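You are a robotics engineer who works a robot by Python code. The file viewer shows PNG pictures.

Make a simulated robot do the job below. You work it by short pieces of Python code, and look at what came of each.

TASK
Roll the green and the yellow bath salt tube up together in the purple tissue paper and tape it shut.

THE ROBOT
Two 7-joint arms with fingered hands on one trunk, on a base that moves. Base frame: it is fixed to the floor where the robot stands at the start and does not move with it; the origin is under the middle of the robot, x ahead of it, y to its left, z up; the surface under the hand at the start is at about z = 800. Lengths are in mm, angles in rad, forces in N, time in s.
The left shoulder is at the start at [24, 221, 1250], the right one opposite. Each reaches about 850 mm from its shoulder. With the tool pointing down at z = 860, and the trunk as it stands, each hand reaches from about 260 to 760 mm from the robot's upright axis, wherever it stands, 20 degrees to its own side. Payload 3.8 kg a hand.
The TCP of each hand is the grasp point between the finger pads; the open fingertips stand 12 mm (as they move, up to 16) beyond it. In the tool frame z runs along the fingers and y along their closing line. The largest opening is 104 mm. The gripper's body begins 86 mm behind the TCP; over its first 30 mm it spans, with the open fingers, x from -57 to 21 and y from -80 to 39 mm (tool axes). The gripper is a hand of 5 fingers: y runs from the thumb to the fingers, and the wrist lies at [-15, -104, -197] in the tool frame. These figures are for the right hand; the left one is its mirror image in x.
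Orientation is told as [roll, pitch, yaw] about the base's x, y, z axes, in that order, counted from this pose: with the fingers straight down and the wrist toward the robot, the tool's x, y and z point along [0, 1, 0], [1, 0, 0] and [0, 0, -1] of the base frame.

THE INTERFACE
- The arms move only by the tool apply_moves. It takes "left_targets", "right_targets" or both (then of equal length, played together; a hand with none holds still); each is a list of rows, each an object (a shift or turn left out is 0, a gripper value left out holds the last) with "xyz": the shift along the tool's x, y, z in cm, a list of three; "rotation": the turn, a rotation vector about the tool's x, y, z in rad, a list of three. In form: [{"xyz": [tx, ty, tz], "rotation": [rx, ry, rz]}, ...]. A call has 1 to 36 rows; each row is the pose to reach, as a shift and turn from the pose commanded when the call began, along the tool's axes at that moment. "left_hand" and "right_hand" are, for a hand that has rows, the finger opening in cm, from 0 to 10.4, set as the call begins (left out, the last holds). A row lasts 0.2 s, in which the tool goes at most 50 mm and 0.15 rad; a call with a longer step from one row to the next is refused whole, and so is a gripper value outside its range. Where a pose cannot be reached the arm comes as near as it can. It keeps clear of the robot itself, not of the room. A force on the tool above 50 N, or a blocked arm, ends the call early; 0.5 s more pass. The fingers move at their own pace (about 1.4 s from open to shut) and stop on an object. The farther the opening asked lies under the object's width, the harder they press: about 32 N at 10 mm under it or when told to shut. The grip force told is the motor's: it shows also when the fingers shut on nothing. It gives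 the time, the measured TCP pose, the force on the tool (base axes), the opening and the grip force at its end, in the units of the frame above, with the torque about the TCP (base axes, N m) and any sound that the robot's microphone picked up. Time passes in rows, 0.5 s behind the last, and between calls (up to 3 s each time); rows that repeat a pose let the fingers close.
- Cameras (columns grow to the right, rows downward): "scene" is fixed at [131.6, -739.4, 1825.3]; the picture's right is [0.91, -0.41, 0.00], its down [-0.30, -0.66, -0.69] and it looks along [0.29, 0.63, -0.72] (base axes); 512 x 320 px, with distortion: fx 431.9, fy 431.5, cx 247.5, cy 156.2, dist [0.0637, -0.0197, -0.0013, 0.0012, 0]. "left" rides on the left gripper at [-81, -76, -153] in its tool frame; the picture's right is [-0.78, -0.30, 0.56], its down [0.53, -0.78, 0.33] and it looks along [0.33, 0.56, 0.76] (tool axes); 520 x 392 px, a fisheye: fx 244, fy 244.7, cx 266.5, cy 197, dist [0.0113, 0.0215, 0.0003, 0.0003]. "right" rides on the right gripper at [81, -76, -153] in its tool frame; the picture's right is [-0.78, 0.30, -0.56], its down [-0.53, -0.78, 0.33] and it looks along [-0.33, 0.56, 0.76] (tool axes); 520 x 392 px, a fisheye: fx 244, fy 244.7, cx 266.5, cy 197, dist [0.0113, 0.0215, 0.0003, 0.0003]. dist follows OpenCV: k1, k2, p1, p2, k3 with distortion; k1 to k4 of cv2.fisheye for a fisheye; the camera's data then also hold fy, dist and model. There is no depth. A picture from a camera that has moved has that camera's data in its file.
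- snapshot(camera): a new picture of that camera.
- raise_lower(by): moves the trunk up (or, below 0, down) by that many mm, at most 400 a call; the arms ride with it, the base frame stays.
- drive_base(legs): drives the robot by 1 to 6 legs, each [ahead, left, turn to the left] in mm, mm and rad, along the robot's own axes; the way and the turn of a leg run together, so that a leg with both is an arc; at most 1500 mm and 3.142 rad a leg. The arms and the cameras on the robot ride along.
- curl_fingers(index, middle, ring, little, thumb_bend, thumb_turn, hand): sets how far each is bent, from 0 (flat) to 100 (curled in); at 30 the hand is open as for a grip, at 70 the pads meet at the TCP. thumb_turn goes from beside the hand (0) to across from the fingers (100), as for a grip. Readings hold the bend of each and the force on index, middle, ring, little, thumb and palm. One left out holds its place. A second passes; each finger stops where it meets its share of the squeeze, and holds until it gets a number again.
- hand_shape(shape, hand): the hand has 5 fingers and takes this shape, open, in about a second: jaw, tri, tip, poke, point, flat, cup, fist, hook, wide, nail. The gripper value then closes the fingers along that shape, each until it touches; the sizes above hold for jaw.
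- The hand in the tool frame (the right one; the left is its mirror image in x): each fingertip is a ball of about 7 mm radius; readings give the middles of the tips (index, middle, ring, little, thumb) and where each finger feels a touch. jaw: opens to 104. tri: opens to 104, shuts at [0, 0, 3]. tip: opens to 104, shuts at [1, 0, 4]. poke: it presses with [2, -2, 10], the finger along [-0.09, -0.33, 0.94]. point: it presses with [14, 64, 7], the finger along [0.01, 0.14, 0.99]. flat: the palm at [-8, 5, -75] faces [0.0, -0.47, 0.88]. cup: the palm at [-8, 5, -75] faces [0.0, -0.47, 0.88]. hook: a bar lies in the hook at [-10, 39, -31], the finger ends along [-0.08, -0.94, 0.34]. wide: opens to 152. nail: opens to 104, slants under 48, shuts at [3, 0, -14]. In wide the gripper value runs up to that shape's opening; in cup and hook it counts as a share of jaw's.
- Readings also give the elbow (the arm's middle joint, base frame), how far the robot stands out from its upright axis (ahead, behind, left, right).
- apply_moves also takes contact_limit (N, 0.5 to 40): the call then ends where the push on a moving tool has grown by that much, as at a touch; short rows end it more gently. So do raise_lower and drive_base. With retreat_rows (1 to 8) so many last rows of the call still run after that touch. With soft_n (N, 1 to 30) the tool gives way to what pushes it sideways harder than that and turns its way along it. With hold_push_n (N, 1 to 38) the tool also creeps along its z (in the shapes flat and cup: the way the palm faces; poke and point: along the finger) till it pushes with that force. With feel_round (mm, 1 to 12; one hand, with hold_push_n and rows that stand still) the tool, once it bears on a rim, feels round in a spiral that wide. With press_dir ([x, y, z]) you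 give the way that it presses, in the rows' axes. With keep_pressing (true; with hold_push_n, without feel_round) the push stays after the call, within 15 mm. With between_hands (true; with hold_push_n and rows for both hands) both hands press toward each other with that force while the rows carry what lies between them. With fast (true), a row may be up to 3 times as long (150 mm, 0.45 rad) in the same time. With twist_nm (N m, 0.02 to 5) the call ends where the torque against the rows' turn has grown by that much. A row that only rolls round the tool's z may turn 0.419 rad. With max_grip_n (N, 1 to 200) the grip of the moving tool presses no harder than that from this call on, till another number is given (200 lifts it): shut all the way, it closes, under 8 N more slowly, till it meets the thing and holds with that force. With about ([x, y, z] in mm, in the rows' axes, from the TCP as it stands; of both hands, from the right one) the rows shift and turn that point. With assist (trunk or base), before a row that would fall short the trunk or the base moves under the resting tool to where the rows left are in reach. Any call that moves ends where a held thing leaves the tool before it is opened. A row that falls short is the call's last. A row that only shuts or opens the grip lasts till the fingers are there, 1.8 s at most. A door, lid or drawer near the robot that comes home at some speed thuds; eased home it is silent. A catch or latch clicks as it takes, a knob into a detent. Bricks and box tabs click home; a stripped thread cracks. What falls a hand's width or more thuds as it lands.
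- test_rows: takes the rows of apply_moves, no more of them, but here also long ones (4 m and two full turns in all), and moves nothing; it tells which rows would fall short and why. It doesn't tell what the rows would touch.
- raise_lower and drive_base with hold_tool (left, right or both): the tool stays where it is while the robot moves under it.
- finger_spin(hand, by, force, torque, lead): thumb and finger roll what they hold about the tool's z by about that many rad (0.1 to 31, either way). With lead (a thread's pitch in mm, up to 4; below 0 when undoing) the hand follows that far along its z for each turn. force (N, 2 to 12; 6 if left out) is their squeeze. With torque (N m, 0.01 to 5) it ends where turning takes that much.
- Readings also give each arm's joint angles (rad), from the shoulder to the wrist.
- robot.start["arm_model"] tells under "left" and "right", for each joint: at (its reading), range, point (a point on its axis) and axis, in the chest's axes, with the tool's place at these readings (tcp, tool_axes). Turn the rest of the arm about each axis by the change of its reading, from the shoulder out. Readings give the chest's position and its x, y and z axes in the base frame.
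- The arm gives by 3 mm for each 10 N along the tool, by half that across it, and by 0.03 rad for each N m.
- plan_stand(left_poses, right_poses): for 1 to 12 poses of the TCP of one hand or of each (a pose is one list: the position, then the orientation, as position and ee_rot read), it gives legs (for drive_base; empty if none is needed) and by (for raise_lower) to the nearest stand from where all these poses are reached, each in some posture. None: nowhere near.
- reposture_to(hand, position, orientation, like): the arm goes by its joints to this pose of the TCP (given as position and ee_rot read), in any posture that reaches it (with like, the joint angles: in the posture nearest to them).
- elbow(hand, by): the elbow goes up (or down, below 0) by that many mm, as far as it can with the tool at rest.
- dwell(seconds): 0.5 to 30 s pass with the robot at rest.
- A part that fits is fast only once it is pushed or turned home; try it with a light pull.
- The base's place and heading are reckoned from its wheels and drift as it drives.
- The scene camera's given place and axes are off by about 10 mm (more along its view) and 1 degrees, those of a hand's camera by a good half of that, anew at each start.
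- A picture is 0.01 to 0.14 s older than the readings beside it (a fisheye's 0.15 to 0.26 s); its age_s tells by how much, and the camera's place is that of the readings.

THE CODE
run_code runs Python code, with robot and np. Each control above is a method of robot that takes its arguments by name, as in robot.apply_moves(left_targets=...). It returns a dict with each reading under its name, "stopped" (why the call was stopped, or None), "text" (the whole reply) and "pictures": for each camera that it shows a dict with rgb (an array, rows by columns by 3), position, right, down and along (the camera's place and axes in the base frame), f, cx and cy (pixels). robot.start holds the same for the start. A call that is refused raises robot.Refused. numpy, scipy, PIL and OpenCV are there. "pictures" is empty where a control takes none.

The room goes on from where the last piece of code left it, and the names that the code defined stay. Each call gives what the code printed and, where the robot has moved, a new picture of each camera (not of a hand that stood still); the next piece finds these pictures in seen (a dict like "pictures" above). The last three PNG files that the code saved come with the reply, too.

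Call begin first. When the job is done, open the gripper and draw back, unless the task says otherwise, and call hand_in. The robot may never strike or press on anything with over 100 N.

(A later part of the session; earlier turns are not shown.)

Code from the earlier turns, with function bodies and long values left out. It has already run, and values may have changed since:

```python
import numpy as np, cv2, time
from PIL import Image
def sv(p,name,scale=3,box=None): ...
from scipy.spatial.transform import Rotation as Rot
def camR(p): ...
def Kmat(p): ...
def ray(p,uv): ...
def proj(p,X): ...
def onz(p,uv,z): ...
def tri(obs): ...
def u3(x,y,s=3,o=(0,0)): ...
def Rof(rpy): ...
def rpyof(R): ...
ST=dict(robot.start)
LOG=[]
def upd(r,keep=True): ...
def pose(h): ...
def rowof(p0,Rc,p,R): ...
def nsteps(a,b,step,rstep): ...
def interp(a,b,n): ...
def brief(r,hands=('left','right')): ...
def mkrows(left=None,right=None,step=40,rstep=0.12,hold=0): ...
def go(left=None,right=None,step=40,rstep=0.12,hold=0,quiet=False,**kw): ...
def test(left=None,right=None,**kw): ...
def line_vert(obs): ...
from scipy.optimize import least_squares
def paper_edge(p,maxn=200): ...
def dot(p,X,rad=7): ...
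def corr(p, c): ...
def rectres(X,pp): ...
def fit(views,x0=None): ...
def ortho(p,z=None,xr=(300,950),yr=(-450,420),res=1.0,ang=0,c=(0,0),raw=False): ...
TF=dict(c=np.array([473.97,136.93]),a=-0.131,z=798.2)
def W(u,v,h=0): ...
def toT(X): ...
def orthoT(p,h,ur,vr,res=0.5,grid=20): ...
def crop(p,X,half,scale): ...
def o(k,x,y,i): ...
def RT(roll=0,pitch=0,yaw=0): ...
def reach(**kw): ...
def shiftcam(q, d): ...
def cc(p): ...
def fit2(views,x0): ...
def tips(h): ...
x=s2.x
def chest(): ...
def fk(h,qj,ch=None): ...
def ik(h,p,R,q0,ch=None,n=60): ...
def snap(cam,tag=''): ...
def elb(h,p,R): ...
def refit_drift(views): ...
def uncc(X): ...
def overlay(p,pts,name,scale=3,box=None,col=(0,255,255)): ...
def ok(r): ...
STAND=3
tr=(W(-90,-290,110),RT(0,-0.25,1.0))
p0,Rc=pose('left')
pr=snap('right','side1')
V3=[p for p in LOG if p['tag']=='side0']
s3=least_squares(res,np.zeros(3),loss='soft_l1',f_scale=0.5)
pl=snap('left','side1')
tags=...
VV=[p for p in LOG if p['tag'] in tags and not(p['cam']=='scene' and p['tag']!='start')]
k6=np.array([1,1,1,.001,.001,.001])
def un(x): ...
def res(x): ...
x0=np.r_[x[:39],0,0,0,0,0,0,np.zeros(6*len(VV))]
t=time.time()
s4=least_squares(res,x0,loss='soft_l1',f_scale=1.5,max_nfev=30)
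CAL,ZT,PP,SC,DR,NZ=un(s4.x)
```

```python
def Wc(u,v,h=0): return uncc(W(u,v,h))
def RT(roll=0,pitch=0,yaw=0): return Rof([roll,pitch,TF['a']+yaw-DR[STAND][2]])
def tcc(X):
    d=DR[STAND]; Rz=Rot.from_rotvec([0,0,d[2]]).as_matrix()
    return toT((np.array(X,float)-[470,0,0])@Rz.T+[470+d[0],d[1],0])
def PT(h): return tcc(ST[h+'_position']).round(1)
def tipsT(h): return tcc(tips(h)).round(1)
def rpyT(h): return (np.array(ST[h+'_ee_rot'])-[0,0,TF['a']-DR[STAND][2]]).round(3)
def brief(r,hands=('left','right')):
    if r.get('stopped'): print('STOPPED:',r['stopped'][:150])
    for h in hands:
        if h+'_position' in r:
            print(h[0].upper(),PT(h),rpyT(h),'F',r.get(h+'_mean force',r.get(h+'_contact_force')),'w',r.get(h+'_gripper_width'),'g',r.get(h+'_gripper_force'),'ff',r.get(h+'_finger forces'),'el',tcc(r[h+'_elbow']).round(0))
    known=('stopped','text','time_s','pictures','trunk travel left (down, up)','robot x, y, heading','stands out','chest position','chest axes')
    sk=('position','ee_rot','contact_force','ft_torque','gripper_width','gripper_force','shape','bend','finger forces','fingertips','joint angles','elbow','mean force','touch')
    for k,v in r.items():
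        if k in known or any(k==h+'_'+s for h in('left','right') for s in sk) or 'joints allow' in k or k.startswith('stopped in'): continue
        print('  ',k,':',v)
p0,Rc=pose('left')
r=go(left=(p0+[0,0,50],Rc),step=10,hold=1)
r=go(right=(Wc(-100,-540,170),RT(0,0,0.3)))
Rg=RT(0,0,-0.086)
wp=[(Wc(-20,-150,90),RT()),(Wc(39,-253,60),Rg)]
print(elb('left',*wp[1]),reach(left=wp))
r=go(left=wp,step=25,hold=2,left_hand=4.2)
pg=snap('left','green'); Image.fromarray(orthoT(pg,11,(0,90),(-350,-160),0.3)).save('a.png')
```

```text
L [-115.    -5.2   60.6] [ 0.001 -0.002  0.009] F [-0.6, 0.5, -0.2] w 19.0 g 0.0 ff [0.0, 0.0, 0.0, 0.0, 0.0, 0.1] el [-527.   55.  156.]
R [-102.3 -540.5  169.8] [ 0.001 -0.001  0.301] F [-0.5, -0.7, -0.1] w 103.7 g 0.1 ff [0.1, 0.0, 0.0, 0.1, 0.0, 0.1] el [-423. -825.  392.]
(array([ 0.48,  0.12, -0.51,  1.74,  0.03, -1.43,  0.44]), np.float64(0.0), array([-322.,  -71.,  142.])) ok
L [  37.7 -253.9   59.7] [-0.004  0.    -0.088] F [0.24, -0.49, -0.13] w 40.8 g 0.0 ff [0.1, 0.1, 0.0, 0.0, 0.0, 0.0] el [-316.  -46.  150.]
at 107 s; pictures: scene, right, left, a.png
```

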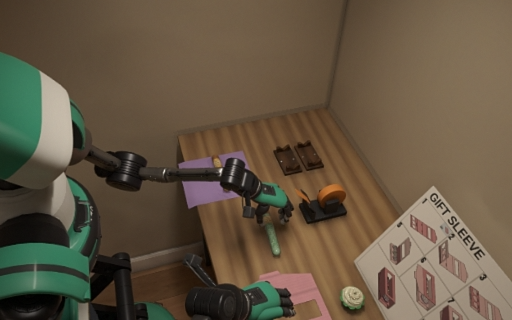

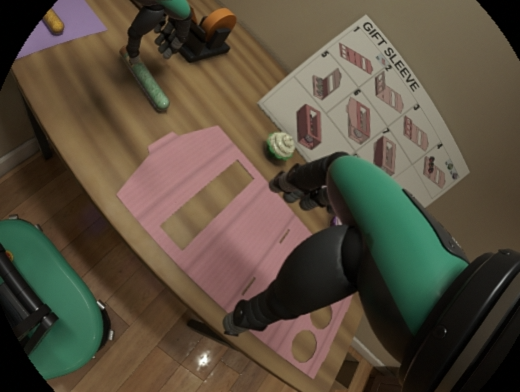

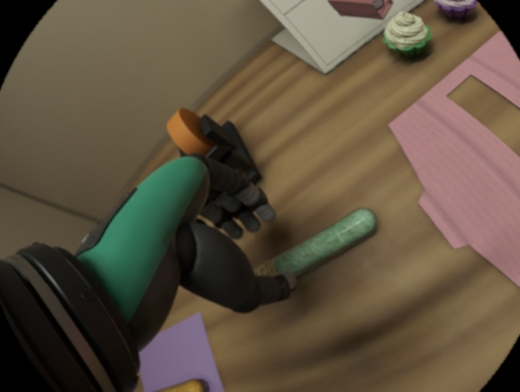

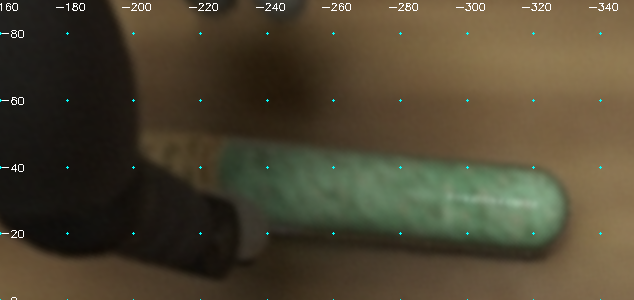

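```python
Rg=RT(0,0.02,-0.09)
r=go(left=(Wc(35,-257,20),Rg),step=10,hold=1,quiet=True)
r=go(left=(Wc(35,-257,5),Rg),step=1.5,contact_limit=1.5); print(tipsT('left'))
p0,Rc=pose('left')
r=go(left=(p0+[0,0,0.3],Rc),hold=5,left_hand=0,max_grip_n=10); print(ST['left_fingertips'])
p0,Rc=pose('left')
r=go(left=(p0+[0,0,35],Rc),step=10); 
if ok(r):
    r=go(left=[(Wc(-10,-150,50),RT()),(Wc(-85,0,45),RT())],step=20,hold=1); print(ST['left_fingertips'])
    pg=snap('left','green2')
    Image.fromarray(np.hstack([orthoT(pg,11.5,(-180,60),(-120,120),0.4),orthoT(pg,0,(-180,60),(-120,120),0.4)])).save('a.png')
    if ok(r):
        r=go(left=(Wc(-85,0,20),RT()),step=10,quiet=True)
        r=go(left=(Wc(-85,0,7),RT()),step=1.5,contact_limit=1.5)
```

```text
STOPPED: stopped in row 9 (left hand): the force on the tool changed by as much as was asked; the commanded pose now lies on the row's line, as far along as th
L [  35.4 -256.6   11.4] [ 0.001  0.017 -0.089] F [1.1, 0.4, -0.2] w 40.9 g 0.1 ff [1.0, 0.0, 0.0, 0.1, 0.1, 0.0] el [-326.  -47.  143.]
[[  63.5 -265.3    7.1]
 [  63.6 -248.3    7.4]
 [  65.1 -230.2   11.8]
 [  70.5 -216.5   22.7]
 [   6.9 -253.9    8.8]]
L [  35.2 -257.    11.5] [ 0.001  0.017 -0.089] F [-0.17, -0.08, 1.2] w 18.0 g 10.3 ff [6.7, 3.1, 1.6, 0.0, 10.0, 0.0] el [-326.  -47.  143.]
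[[-5.8, 16.9, 3.8], [12.0, 17.1, 4.5], [28.2, 15.3, 0.4], [42.8, 13.4, -12.5], [-0.9, -18.1, 3.3]]
L [  34.9 -258.5   46.9] [-0.001  0.017 -0.089] F [1.0, 0.1, -1.1] w 18.6 g 9.7 ff [5.0, 3.1, 1.8, 0.1, 10.1, 0.0] el [-320.  -49.  146.]
L [-86.1   3.3  46. ] [-0.003 -0.001 -0.007] F [-0.2, 0.3, -0.4] w 18.1 g 9.5 ff [4.5, 3.3, 2.1, 0.1, 10.1, 0.0] el [-502.  114.  192.]
[[-5.8, 16.9, 3.8], [11.2, 17.3, 3.7], [28.2, 15.3, 0.4], [42.8, 13.4, -12.5], [0.0, -18.2, 3.5]]
STOPPED: stopped in row 2 (left hand): the force on the tool changed by as much as was asked; the commanded pose now lies on the row's line, as far along as th
L [-80.9  -3.3  24.4] [ 0.006 -0.01   0.   ] F [-0.6, 0.1, 1.6] w 17.8 g 9.8 ff [4.7, 5.5, 2.0, 0.0, 10.4, 0.0] el [-500.  107.  188.]
at 119 s; pictures: scene, left, a.png
```

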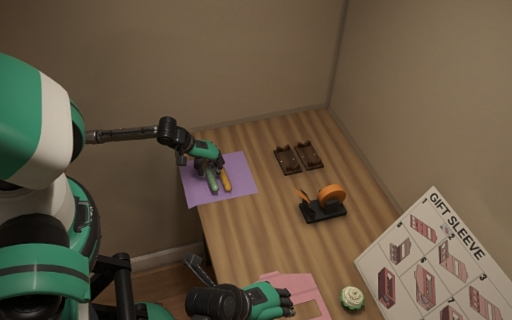

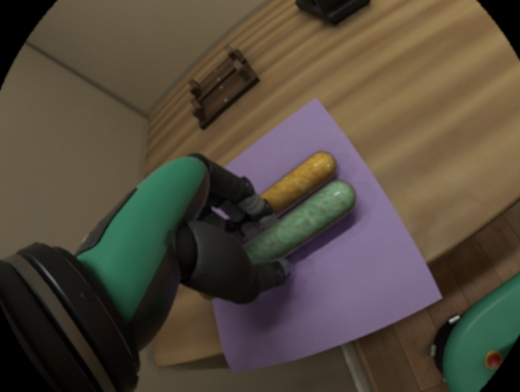

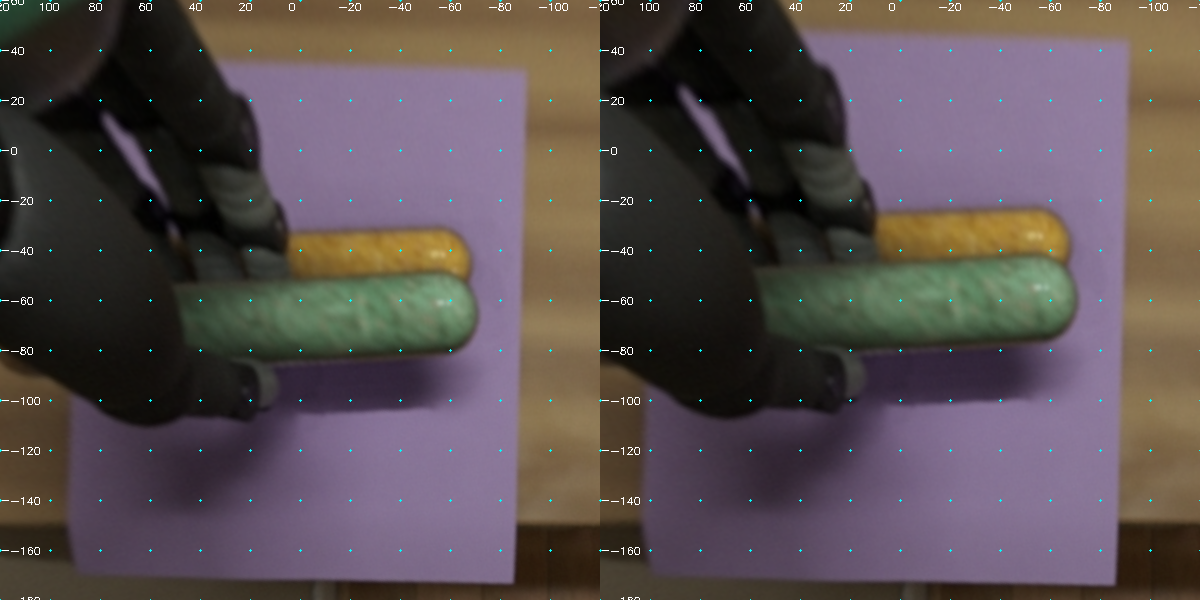

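```python
print(ST.get('left_touch'))
r=go(left=[(Wc(-86,-1,34),RT(0,0,0.0)),(Wc(-100,0,32),RT(0,0,0.0))],step=6,hold=2)
r=go(left=(Wc(-100,0,7),RT()),step=2,contact_limit=1.5)
pg=snap('left','green3')
Image.fromarray(orthoT(pg,11.5,(-180,60),(-120,120),0.4)).save('a.png')
```

```text
[[-6.1, 12.0, 2.6], [11.2, 11.9, 1.8], [27.5, 11.2, 0.2], None, [-0.3, -13.2, 1.8]]
L [-102.2    3.2   30.6] [-0.006  0.01   0.   ] F [-0.04, 0.4, -0.61] w 17.8 g 9.7 ff [4.7, 3.2, 2.1, 0.0, 9.9, 0.1] el [-518.  109.  193.]
STOPPED: stopped in row 12 (left hand): the force on the tool changed by as much as was asked; the commanded pose now lies on the row's line, as far along as t
L [-100.2   -0.7   11.3] [ 0.003  0.007 -0.001] F [0.2, -0.4, 0.7] w 17.9 g 10.0 ff [5.8, 2.7, 1.4, 0.1, 10.0, 0.0] el [-517.  105.  188.]
at 123 s; pictures: scene, left, a.png
```

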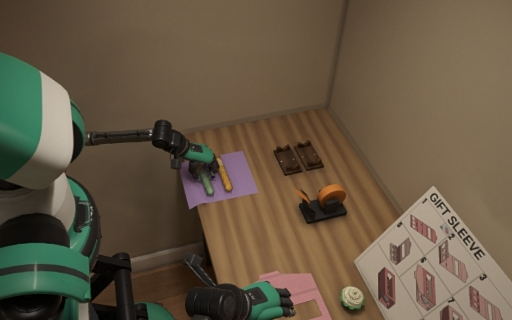

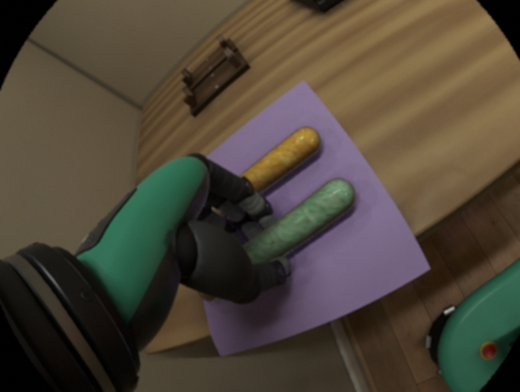

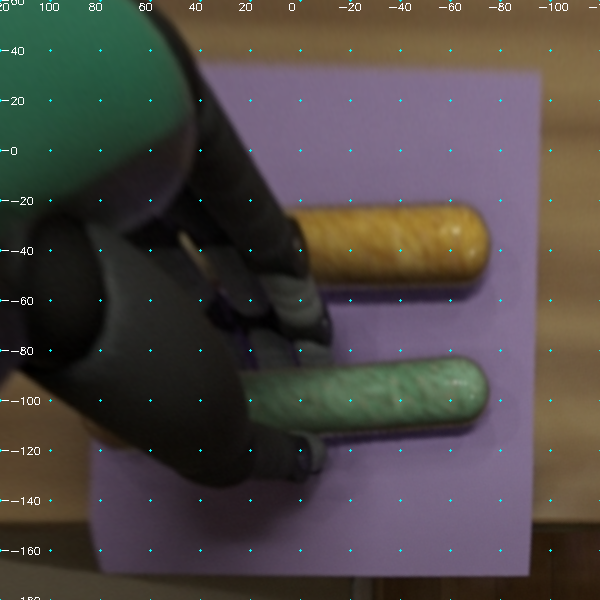

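```python
r=go(left=pose('left'),hold=2,left_hand=2.4,quiet=True)
r=go(left=pose('left'),hold=1,left_hand=3.0,quiet=True)
p0,Rc=pose('left')
r=go(left=[(p0+[0,0,30],Rc),(Wc(-40,60,80),RT())],step=12,hold=2)
pg=snap('left','both')
Image.fromarray(np.hstack([orthoT(pg,11.5,(-180,60),(-120,120),0.4),orthoT(pg,0,(-180,60),(-120,120),0.4)])).save('a.png')
```

```text
L [-39.6  59.1  80. ] [-0.002  0.    -0.001] F [0.05, -0.17, 0.13] w 30.0 g 0.0 ff [0.0, 0.0, 0.1, 0.0, 0.1, 0.0] el [-462.  131.  210.]
at 129 s; pictures: scene, left, a.png
```

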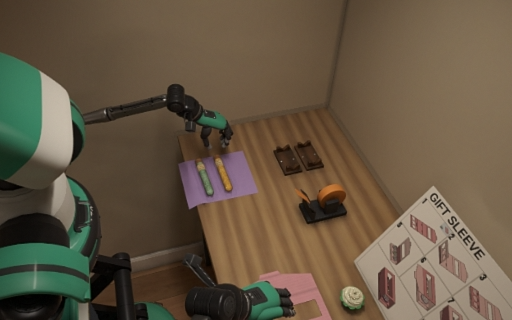

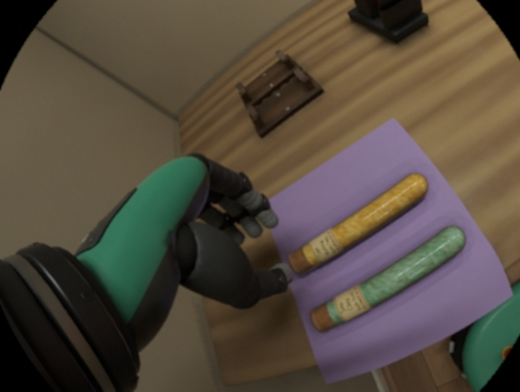

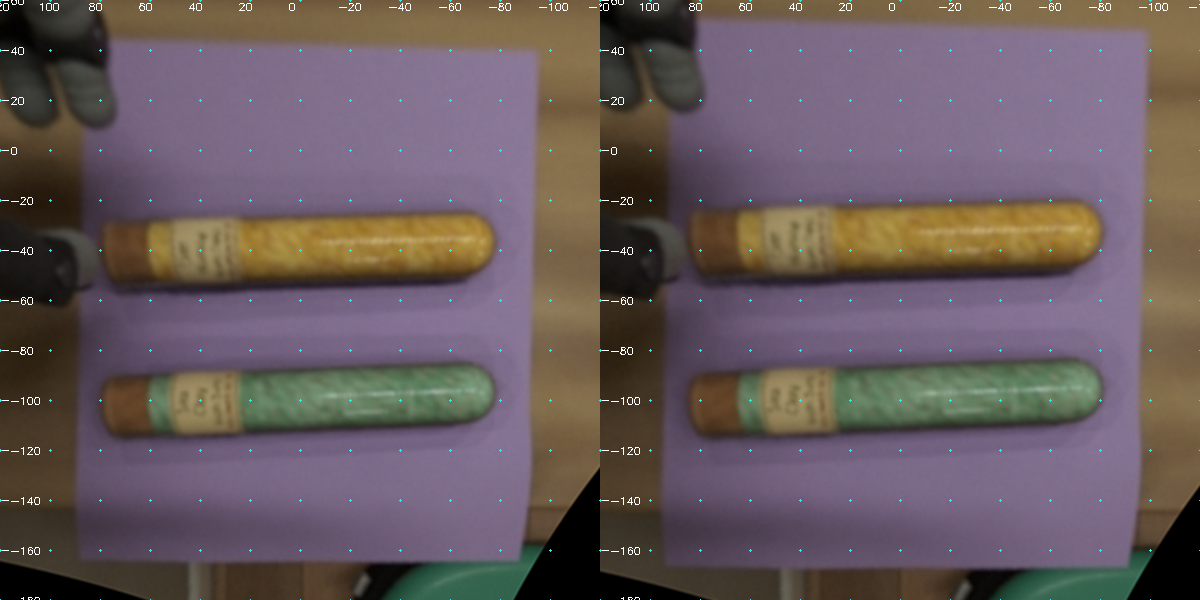

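```python
def touch_down(h,u,v,R,h0=20,h1=5,lim=1.5,quiet=True):
    r=go(**{h:(Wc(u,v,h0),R)},step=10,hold=1,quiet=True,contact_limit=3)
    if r['stopped']: print('early stop'); brief(r,[h]); return r
    return go(**{h:(Wc(u,v,h1),R)},step=1.5,contact_limit=lim,quiet=quiet)
def regrip(u,v,yaw0,u1,v1,yaw1):
    r=go(left=(Wc(u,v,45),RT(0,0.01,yaw0)),step=20,hold=1,left_hand=4.0,quiet=True)
    r=touch_down('left',u,v,RT(0,0.01,yaw0),quiet=False)
    if PT('left')[2]>14: print('too high'); return
    p0,Rc=pose('left')
    r=go(left=(p0+[0,0,0.8],Rc),hold=5,left_hand=0,max_grip_n=8); print(ST['left_fingertips'])
    a=PT('left')
    r=go(left=[(Wc(a[0],a[1],18),RT(0,0.01,yaw0)),(Wc(u1,v1,18),RT(0,0.01,yaw1))],step=4,rstep=0.02,hold=1)
    if not ok(r): return
    r=go(left=(Wc(u1,v1,6),RT(0,0.01,yaw1)),step=1.5,contact_limit=1.5)
    r=go(left=pose('left'),hold=2,left_hand=2.4,quiet=True)
    r=go(left=pose('left'),hold=1,left_hand=3.0,quiet=True)
    p0,Rc=pose('left')
    r=go(left=(p0+[0,0,35],Rc),step=12,quiet=True)
regrip(-37,0,0,-35,-3,-0.043)
r=go(left=(Wc(-40,45,75),RT(0,0,0.1)),step=20,hold=2)
pg=snap('left','both2')
Image.fromarray(np.hstack([orthoT(pg,12,(-180,60),(-120,120),0.4),orthoT(pg,0,(-180,60),(-120,120),0.4)])).save('a.png')
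```

```text
STOPPED: stopped in row 8 (left hand): the force on the tool changed by as much as was asked; the commanded pose now lies on the row's line, as far along as th
L [-37.8   0.   10.2] [0.002 0.007 0.001] F [0.5, 1.0, 1.2] w 38.6 g 0.1 ff [0.0, 0.0, 0.0, 0.0, 0.1, 0.0] el [-452.  104.  179.]
L [-37.8   0.7  12.7] [0.002 0.007 0.001] F [-0.02, 0.2, 0.18] w 17.1 g 7.8 ff [5.3, 1.7, 1.7, 0.1, 8.8, 0.0] el [-452.  104.  179.]
[[-5.3, 16.3, 4.6], [10.9, 16.0, 4.1], [28.3, 13.7, -0.5], [41.9, 12.6, -11.7], [-0.8, -18.4, 2.7]]
L [-35.1  -4.7  16.8] [-0.001  0.013 -0.041] F [0.6, -0.9, -0.3] w 17.2 g 7.8 ff [5.3, 1.8, 1.7, 0.0, 9.0, 0.0] el [-452.  106.  180.]
STOPPED: stopped in row 7 (left hand): the force on the tool changed by as much as was asked; the commanded pose now lies on the row's line, as far along as th
L [-34.8  -2.8  12. ] [-0.001  0.013 -0.041] F [0.2, 0.6, 0.0] w 17.2 g 7.9 ff [5.3, 1.7, 1.7, 0.0, 9.0, 0.0] el [-457.  106.  182.]
L [-41.   45.8  75.2] [ 0.002 -0.002  0.097] F [-0.2, 0.2, 0.16] w 29.7 g 0.1 ff [0.0, 0.1, 0.0, 0.0, 0.0, 0.1] el [-457.  124.  199.]
at 143 s; pictures: scene, left, a.png
```

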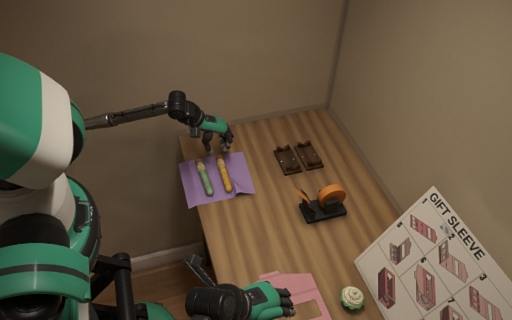

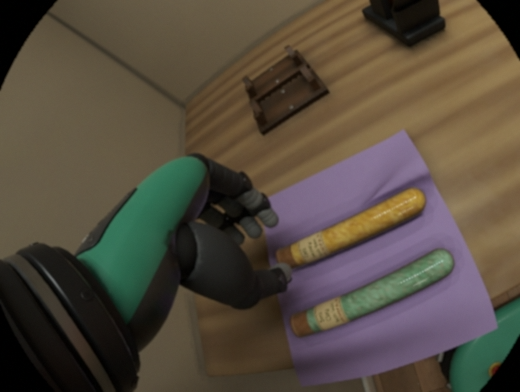

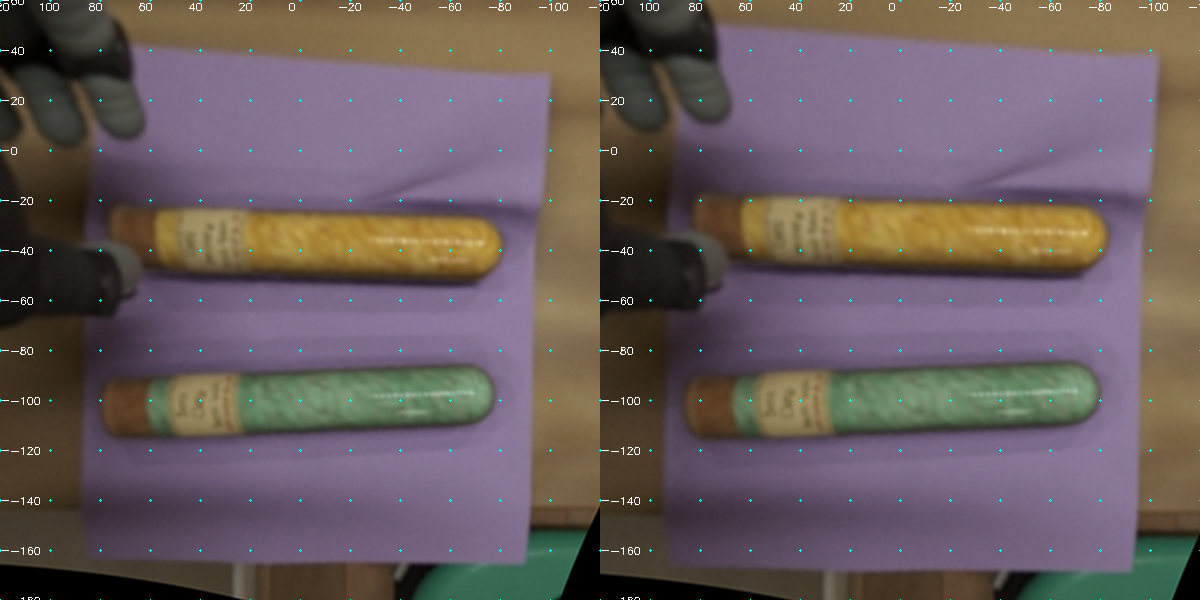

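```python
tr=(Wc(-20,-220,90),RT(0,-0.35,1.0))
print(elb('right',*tr),reach(right=tr))
r=go(right=[(Wc(-60,-330,140),RT(0,-0.2,0.8)),tr],hold=2)
pr=snap('right','wr'); 
def zoom(p,X,half=60,scale=5):
    return crop(p,X,half,scale)[0]
Image.fromarray(np.hstack([zoom(pr,W(-50,-50,0),75,5),zoom(pg,W(-20,-50,0),75,5)])).save('a.png')
```

```text
(array([ 1.18,  0.57, -1.49,  1.81, -2.4 ,  0.54, -2.66]), np.float64(0.0), array([-222., -669.,  280.])) ok
R [ -21.7 -220.3   91.6] [ 0.    -0.349  1.003] F [0.03, 0.81, -0.23] w 103.7 g 0.0 ff [0.0, 0.0, 0.0, 0.0, 0.0, 0.1] el [-230. -668.  277.]
at 146 s; pictures: scene, right, a.png
```

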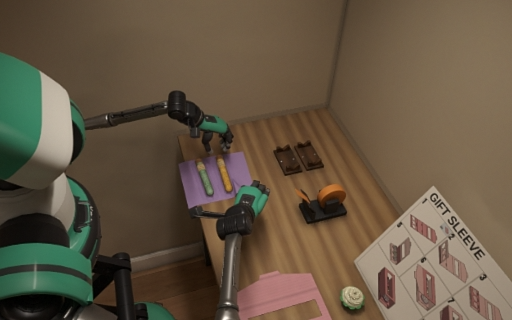

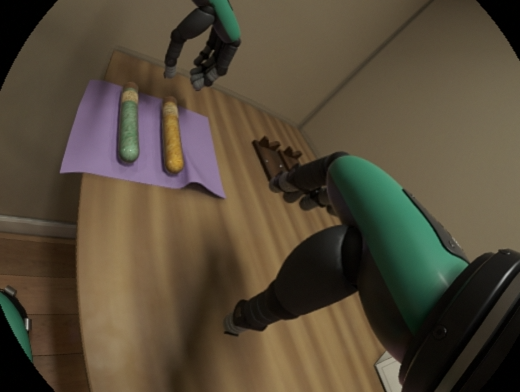

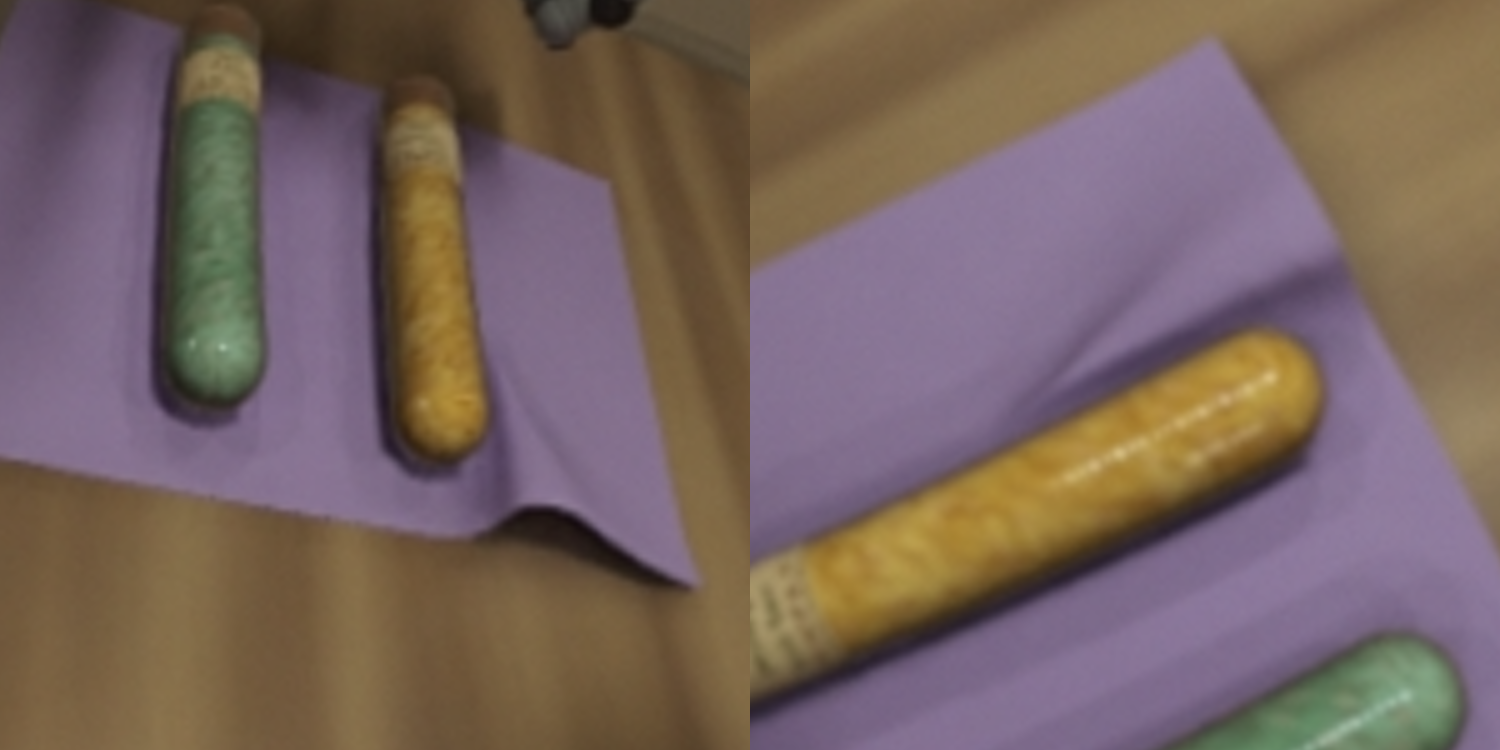

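```python
TR=(Wc(-60,-320,110),RT(0,-0.3,1.0))
r=go(right=TR,quiet=True)
r=go(left=(Wc(24,-62,45),RT()),step=25,hold=3,left_hand=0.3,quiet=True)
r=touch_down('left',24,-62,RT(),quiet=False)
p0,Rc=pose('left')
r=go(left=[(p0,Rc),(p0+W(9,0.5)-W(0,0),Rc)],step=1.5,hold=1,hold_push_n=1.5)
p0,Rc=pose('left')
r=go(left=[(p0+[0,0,30],Rc),(Wc(-40,45,75),RT(0,0,0.1))],step=15,hold=2)
pg=snap('left','both3')
Image.fromarray(np.hstack([orthoT(pg,12,(-180,70),(-120,120),0.4),orthoT(pg,0,(-180,70),(-120,120),0.4)])).save('a.png')
```

```text
STOPPED: stopped in row 8 (left hand): the force on the tool changed by as much as was asked; the commanded pose now lies on the row's line, as far along as th
L [ 25.8 -62.2  10.9] [ 0.     0.003 -0.003] F [0.8, -0.2, 1.7] w 2.6 g 0.0 ff [0.0, 0.0, 0.0, 0.1, 0.0, 0.0] el [-387.   63.  164.]
L [ 33.2 -61.1  10.2] [-0.003  0.     0.005] F [-0.3, 1.5, -0.4] w 5.0 g 0.1 ff [0.0, 0.0, 0.0, 0.1, 0.0, 0.0] el [-380.   60.  165.]
L [-39.9  45.5  74.6] [-0.001 -0.004  0.097] F [-0.41, 0.06, 0.07] w 3.7 g 0.1 ff [0.0, 0.0, 0.0, 0.0, 0.1, 0.1] el [-459.  123.  198.]
at 158 s; pictures: scene, right, left, a.png
```

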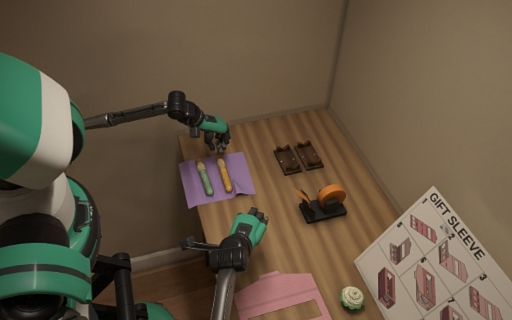

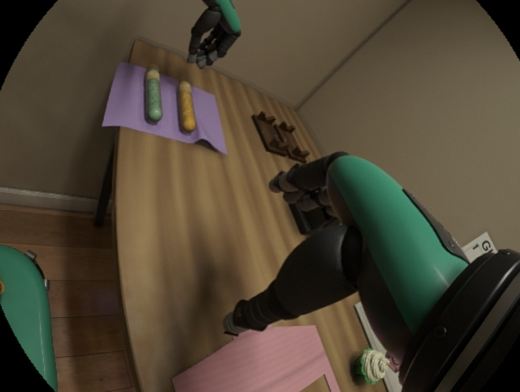

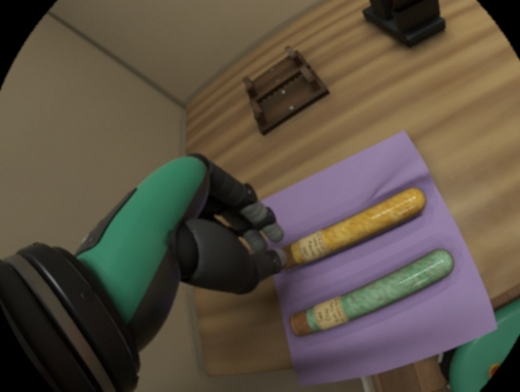

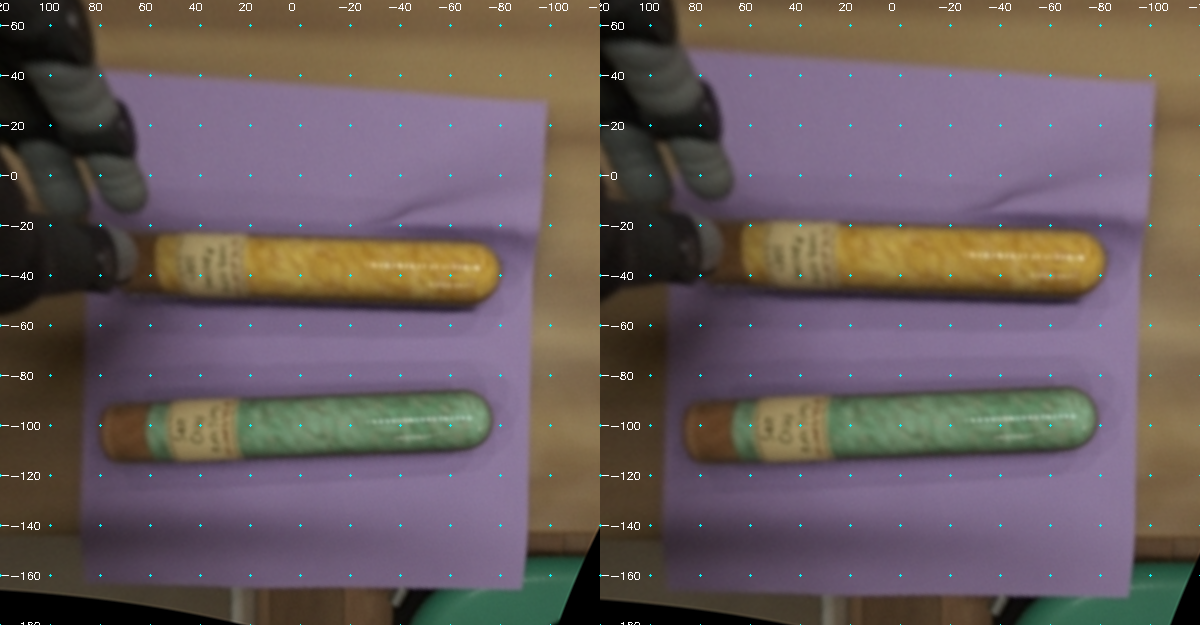

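```python
r=go(left=(Wc(22,-62,45),RT()),step=25,hold=1,left_hand=0.8,quiet=True)
r=touch_down('left',22,-62,RT(),quiet=False)
p0,Rc=pose('left')
r=go(left=(p0,Rc),hold=5,hold_push_n=3); print(tipsT('left'))
pa=snap('left','d0')
p0,Rc=pose('left')
r=go(left=[(p0,Rc),(p0+W(10,0.5)-W(0,0),Rc)],step=1.5,hold=3,hold_push_n=3)
pb=snap('left','d1'); prr=snap('right','d1')
Image.fromarray(np.hstack([orthoT(pa,0,(-100,70),(-130,40),0.34),orthoT(pb,0,(-100,70),(-130,40),0.34),zoom(prr,W(-10,-60,0),50,5)])).save('a.png')
```

```text
STOPPED: stopped in row 9 (left hand): the force on the tool changed by as much as was asked; the commanded pose now lies on the row's line, as far along as th
L [ 22.1 -62.   10.9] [ 0.     0.001 -0.002] F [0.1, 0.5, 0.7] w 7.5 g 0.1 ff [0.1, 0.0, 0.0, 0.1, 0.1, 0.0] el [-390.   68.  162.]
L [ 22.8 -61.1  10.2] [ 0.     0.001 -0.002] F [0.09, 0.29, 1.84] w 9.3 g 5.9 ff [0.0, 0.0, 0.0, 0.1, 0.1, 0.1] el [-390.   68.  162.]
[[ 30.  -67.6   8.2]
 [ 32.  -49.9   8.2]
 [ 28.6 -32.6   9.4]
 [ 30.9 -18.3  22.4]
 [ 17.5 -62.1  11.1]]
L [ 31.8 -60.8  10. ] [ 0.     0.001 -0.002] F [-1.23, 0.34, 3.16] w 3.2 g 0.9 ff [0.0, 0.0, 0.1, 0.1, 0.1, 0.0] el [-381.   63.  163.]
at 167 s; pictures: scene, left, a.png
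```

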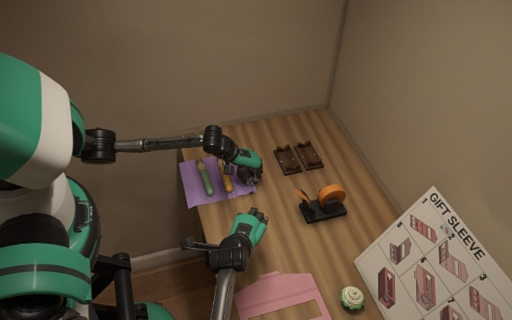

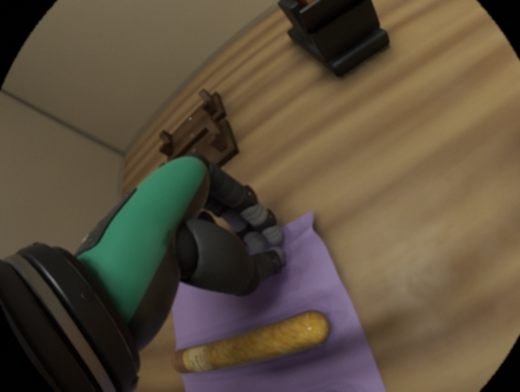

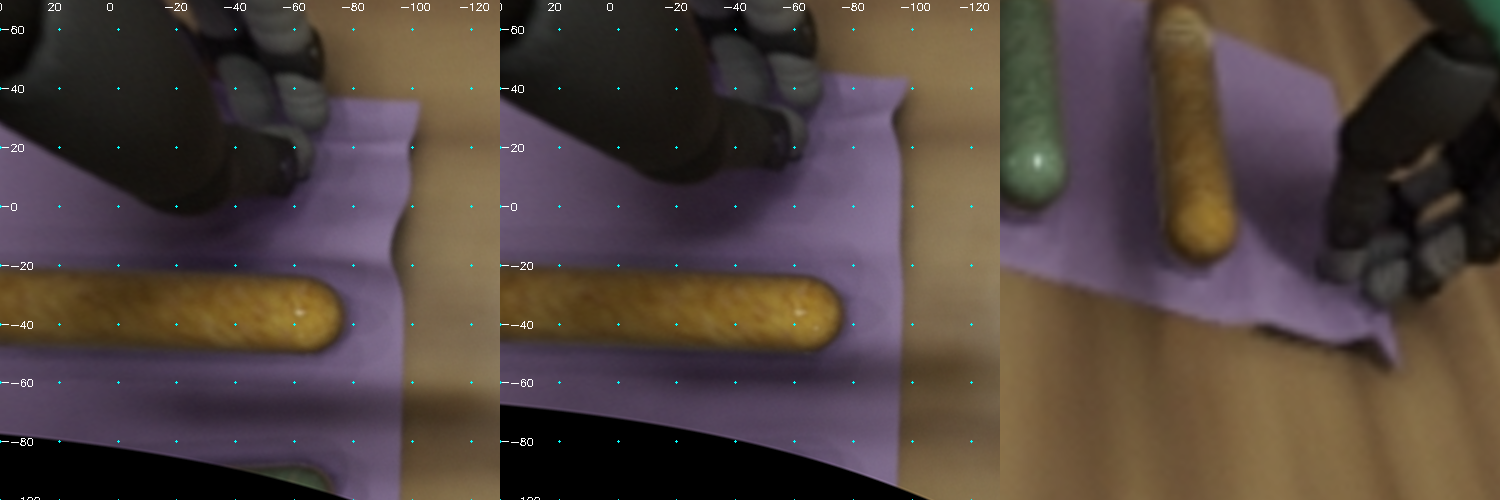

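```python
r=go(left=pose('left'),hold=3,left_hand=1.2)
p0,Rc=pose('left')
r=go(left=[(p0+[0,0,30],Rc),(Wc(-40,45,75),RT(0,0,0.1))],step=15,hold=2)
pg=snap('left','both4'); prr=snap('right','both4')
Image.fromarray(np.hstack([orthoT(pg,0,(-180,70),(-120,120),0.4),zoom(prr,W(-50,-20,0),62,5)[:620].repeat(1,0)[np.clip(np.arange(625),0,619)]])).save('a.png')
```

```text
L [ 31.8 -60.   12.1] [ 0.    -0.001 -0.004] F [-0.18, 0.35, 3.36] w 13.0 g 0.0 ff [0.0, 0.0, 0.0, 0.0, 0.0, 0.0] el [-381.   61.  165.]
L [-37.7  43.5  74.1] [0.002 0.003 0.106] F [-0.43, 0.18, -0.08] w 12.8 g 0.1 ff [0.1, 0.1, 0.0, 0.1, 0.0, 0.1] el [-456.  125.  202.]
at 172 s; pictures: scene, left, a.png
```

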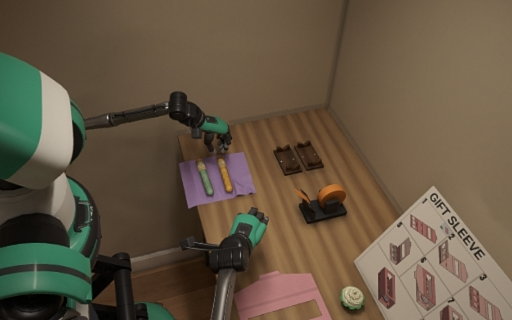

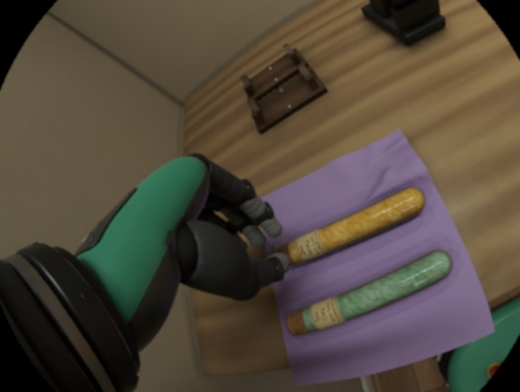

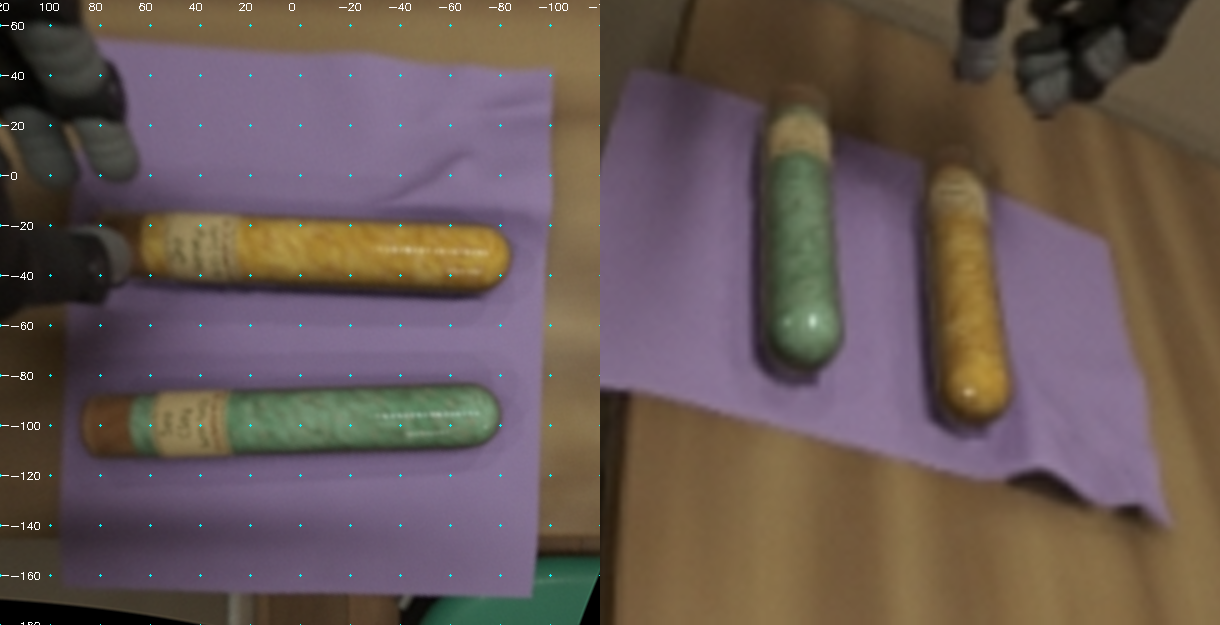

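```python
def goto(h,u,v,z,R,tol=0.8,n=2,**kw):
    r=go(**{h:(Wc(u,v,z),R)},hold=1,quiet=True,**kw)
    for i in range(n):
        if r['stopped'] or np.linalg.norm(PT(h)-[u,v,z])<tol: break
        r=go(**{h:(Wc(u,v,z),R)},hold=1,quiet=True)
    brief(r,[h]); return r
r=go(left=(Wc(-98,1,50),RT(0,0.01,0)),step=20,hold=1,left_hand=4.0,quiet=True)
r=goto('left',-98,1,13.3,RT(0,0.01,0),step=8,n=1)
r=go(left=pose('left'),hold=5,left_hand=0,max_grip_n=8); print(ST['left_fingertips'])
r=go(left=[(Wc(-98,1,19),RT(0,0.01,0)),(Wc(-93,-3.5,19),RT(0,0.01,-0.052))],step=4,rstep=0.02,hold=1)
if ok(r):
    r=go(left=(Wc(-93,-3.5,8),RT(0,0.01,-0.052)),step=1.5,contact_limit=1.2)
    p0,Rc=pose('left')
    r=go(left=(p0+[0,0,1],Rc),hold=2,left_hand=2.4,quiet=True)
    r=go(left=pose('left'),hold=1,left_hand=3.0,quiet=True)
    p0,Rc=pose('left')
    r=go(left=[(p0+[0,0,35],Rc),(Wc(-40,45,75),RT(0,0,0.1))],step=14,hold=2)
pg=snap('left','both5')
Image.fromarray(orthoT(pg,12,(-180,70),(-120,120),0.4)).save('a.png')
```

```text
L [-97.9   1.4  13.6] [ 0.     0.006 -0.002] F [-0.2, 0.3, -0.4] w 39.6 g 0.1 ff [0.1, 0.1, 0.1, 0.0, 0.1, 0.0] el [-516.  112.  191.]
L [-97.9   1.4  13.5] [ 0.     0.006 -0.002] F [0.09, 0.05, -0.09] w 19.9 g 7.9 ff [4.5, 2.4, 1.0, 0.0, 7.9, 0.1] el [-516.  112.  191.]
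[[-5.7, 16.7, 4.1], [10.4, 16.1, 4.2], [26.7, 15.5, 0.2], [42.0, 13.2, -11.7], [-1.3, -18.6, 3.2]]
L [-92.6  -4.6  19.2] [-0.008  0.01  -0.043] F [0.9, 0.1, -0.8] w 19.9 g 7.9 ff [4.1, 2.5, 0.9, 0.0, 7.7, 0.0] el [-510.  114.  195.]
STOPPED: stopped in row 7 (left hand): the force on the tool changed by as much as was asked; the commanded pose now lies on the row's line, as far along as th
L [-92.7  -3.4  14.9] [ 0.002  0.006 -0.052] F [0.3, -0.8, -0.4] w 19.9 g 7.6 ff [4.0, 2.4, 1.4, 0.0, 7.9, 0.0] el [-510.  117.  194.]
L [-42.   43.4  74.3] [-0.005  0.003  0.092] F [0.56, 0.29, 0.18] w 29.2 g 0.1 ff [0.0, 0.1, 0.0, 0.0, 0.1, 0.0] el [-459.  128.  203.]
at 185 s; pictures: scene, left, a.png
```

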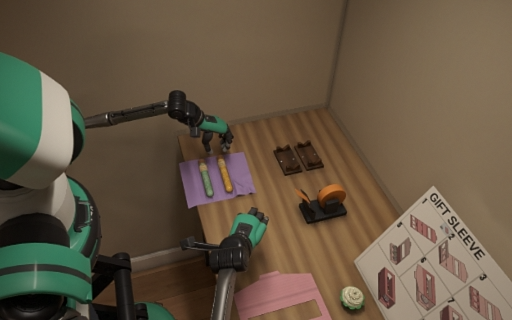

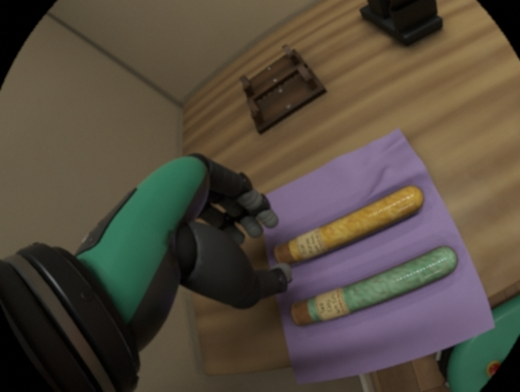

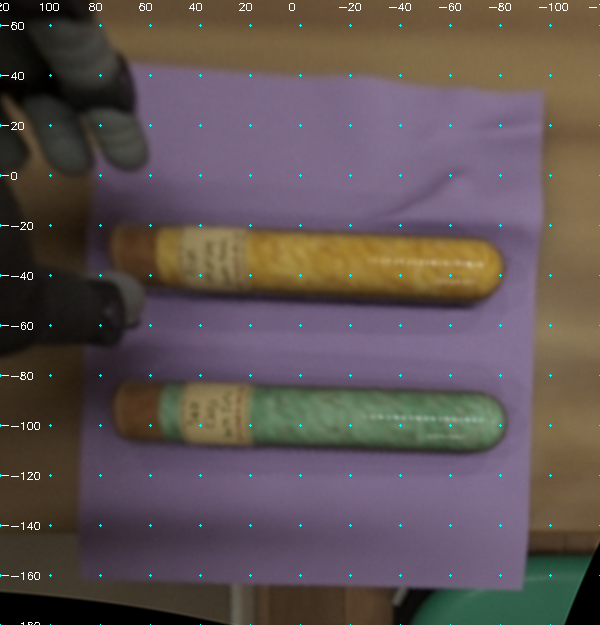

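```python
Rp=RT(0,0,-0.027)
r=go(left=(Wc(-62,-8,55),Rp),step=20,hold=4,left_hand=10.4,quiet=True)
r=goto('left',-62,-8,16,Rp,step=8,n=1); print(tipsT('left'))
for w in (9.0,8.0,7.0,6.2,5.4,4.9):
    r=go(left=pose('left'),hold=1,left_hand=w,max_grip_n=3,quiet=True)
    print(w,ST['left_gripper_width'],ST['left_finger forces'],ST['left_gripper_force'])
print(tipsT('left'))
pg=snap('left','pair')
Image.fromarray(orthoT(pg,12,(-180,70),(-120,120),0.4)).save('a.png')
```

```text
L [-62.1  -7.5  16.2] [ 0.005  0.002 -0.027] F [0.0, 0.3, 0.1] w 103.6 g 0.1 ff [0.0, 0.0, 0.1, 0.1, 0.0, 0.1] el [-477.  110.  184.]
[[  -3.   -14.7   13. ]
 [  -2.9    2.3   12.6]
 [  -1.6   19.    16.2]
 [  -7.    32.7   33.2]
 [-122.1   -6.    14.6]]
9.0 89.7 [0.0, 0.0, 0.0, 0.0, 0.0, 0.0] 0.1
8.0 80.8 [0.1, 0.0, 0.1, 0.1, 0.0, 0.1] 0.0
7.0 68.8 [0.1, 0.0, 0.1, 0.0, 0.0, 0.0] 0.0
6.2 62.3 [0.1, 0.0, 0.0, 0.0, 0.0, 0.0] 0.0
5.4 54.1 [0.1, 0.1, 0.0, 0.0, 0.0, 0.0] 0.0
4.9 49.7 [0.3, 0.2, 0.0, 0.0, 0.1, 0.1] 0.0
[[-30.2 -14.   12.5]
 [-28.9   2.7  12. ]
 [-29.8  19.   16.6]
 [-26.5  34.1  28.8]
 [-94.7  -6.7  13.5]]
at 195 s; pictures: scene, left, a.png
```

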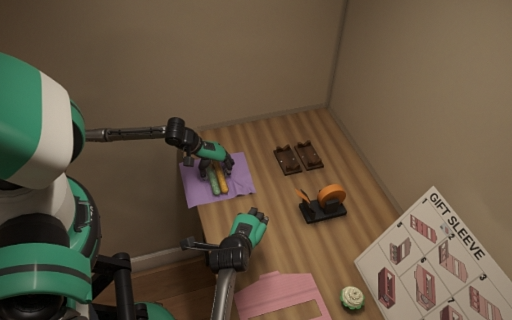

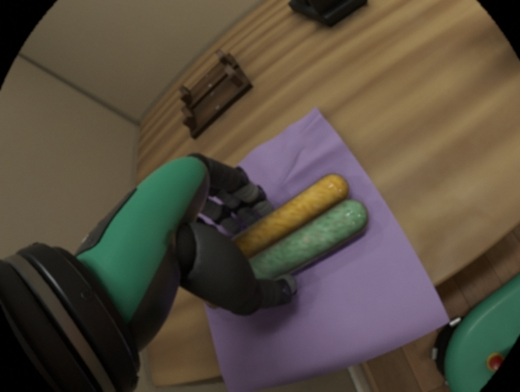

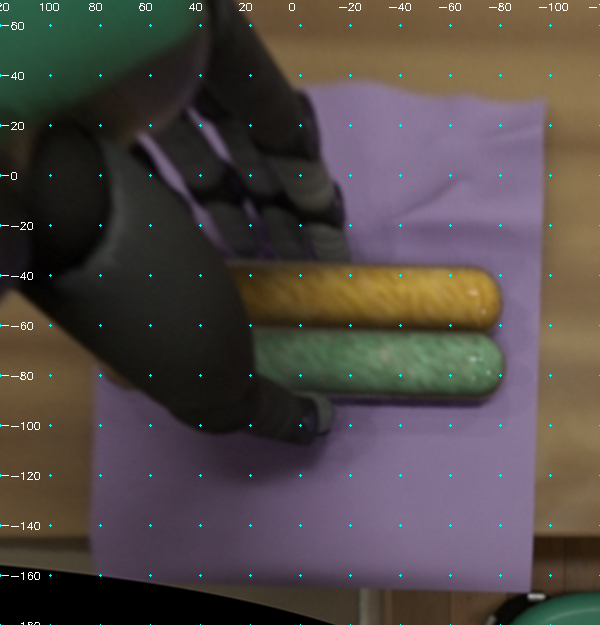

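```python
r=go(left=pose('left'),hold=2,left_hand=6.2,quiet=True)
p0,Rc=pose('left')
tl=(Wc(-150,-10,120),RT(0,-0.49,0))
print(elb('left',*tl),reach(left=tl))
r=go(left=[(p0+[0,0,50],Rc),tl],step=20,hold=1)
r=upd(robot.hand_shape(shape='flat',hand='left')); brief(r,['left']); print(ST['left_fingertips'],ST['left_bend']); print(tipsT('left'))
prr=snap('right','flat'); sv(prr,'a.png',3,(0,0,300,220))
```

```text
(array([-0.91,  0.48,  0.46,  2.51,  0.3 , -0.56,  0.38]), np.float64(0.2074), array([-658.,   50.,  238.])) left hand would fall short: row 1 (row 1: joint 4 at its end (1 is at the shoulder); short by 34.0 mm and 0.122 rad; the last pose is in reach with the trunk moved by 50.0 mm; with assist the robot looks for a place from which the rows are in reach)
L [-120.8   -8.3  102. ] [-0.004 -0.335 -0.014] F [0.4, 0.1, 0.0] w 62.1 g 0.0 ff [0.1, 0.1, 0.0, 0.1, 0.1, 0.0] el [-605.   83.  207.]
   left hand out of reach, approached as far as the arm can : row 8 (row 8: joint 4 at its end (1 is at the shoulder); short by 15.0 mm and 0.07 rad)
L [-121.2   -8.5  102.1] [-0.004 -0.335 -0.014] F [0.1, -0.2, 0.0] w 96.2 g 0.1 ff [0.0, 0.0, 0.0, 0.0, 0.0, 0.0] el [-602.   84.  208.]
[[-10.8, 91.4, -19.2], [10.6, 104.3, -17.5], [31.9, 94.6, -21.6], [54.1, 72.3, -33.5], [-46.7, 52.9, -45.8]] [6.0, 1.0, 3.0, 5.0, 33.0, 9.0]
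[[-41.4 -20.3 150.4]
 [-28.3   0.9 152.9]
 [-38.5  22.3 153.5]
 [-63.1  44.9 157.3]
 [-87.  -55.5 163. ]]
at 199 s; pictures: scene, left, a.png
```

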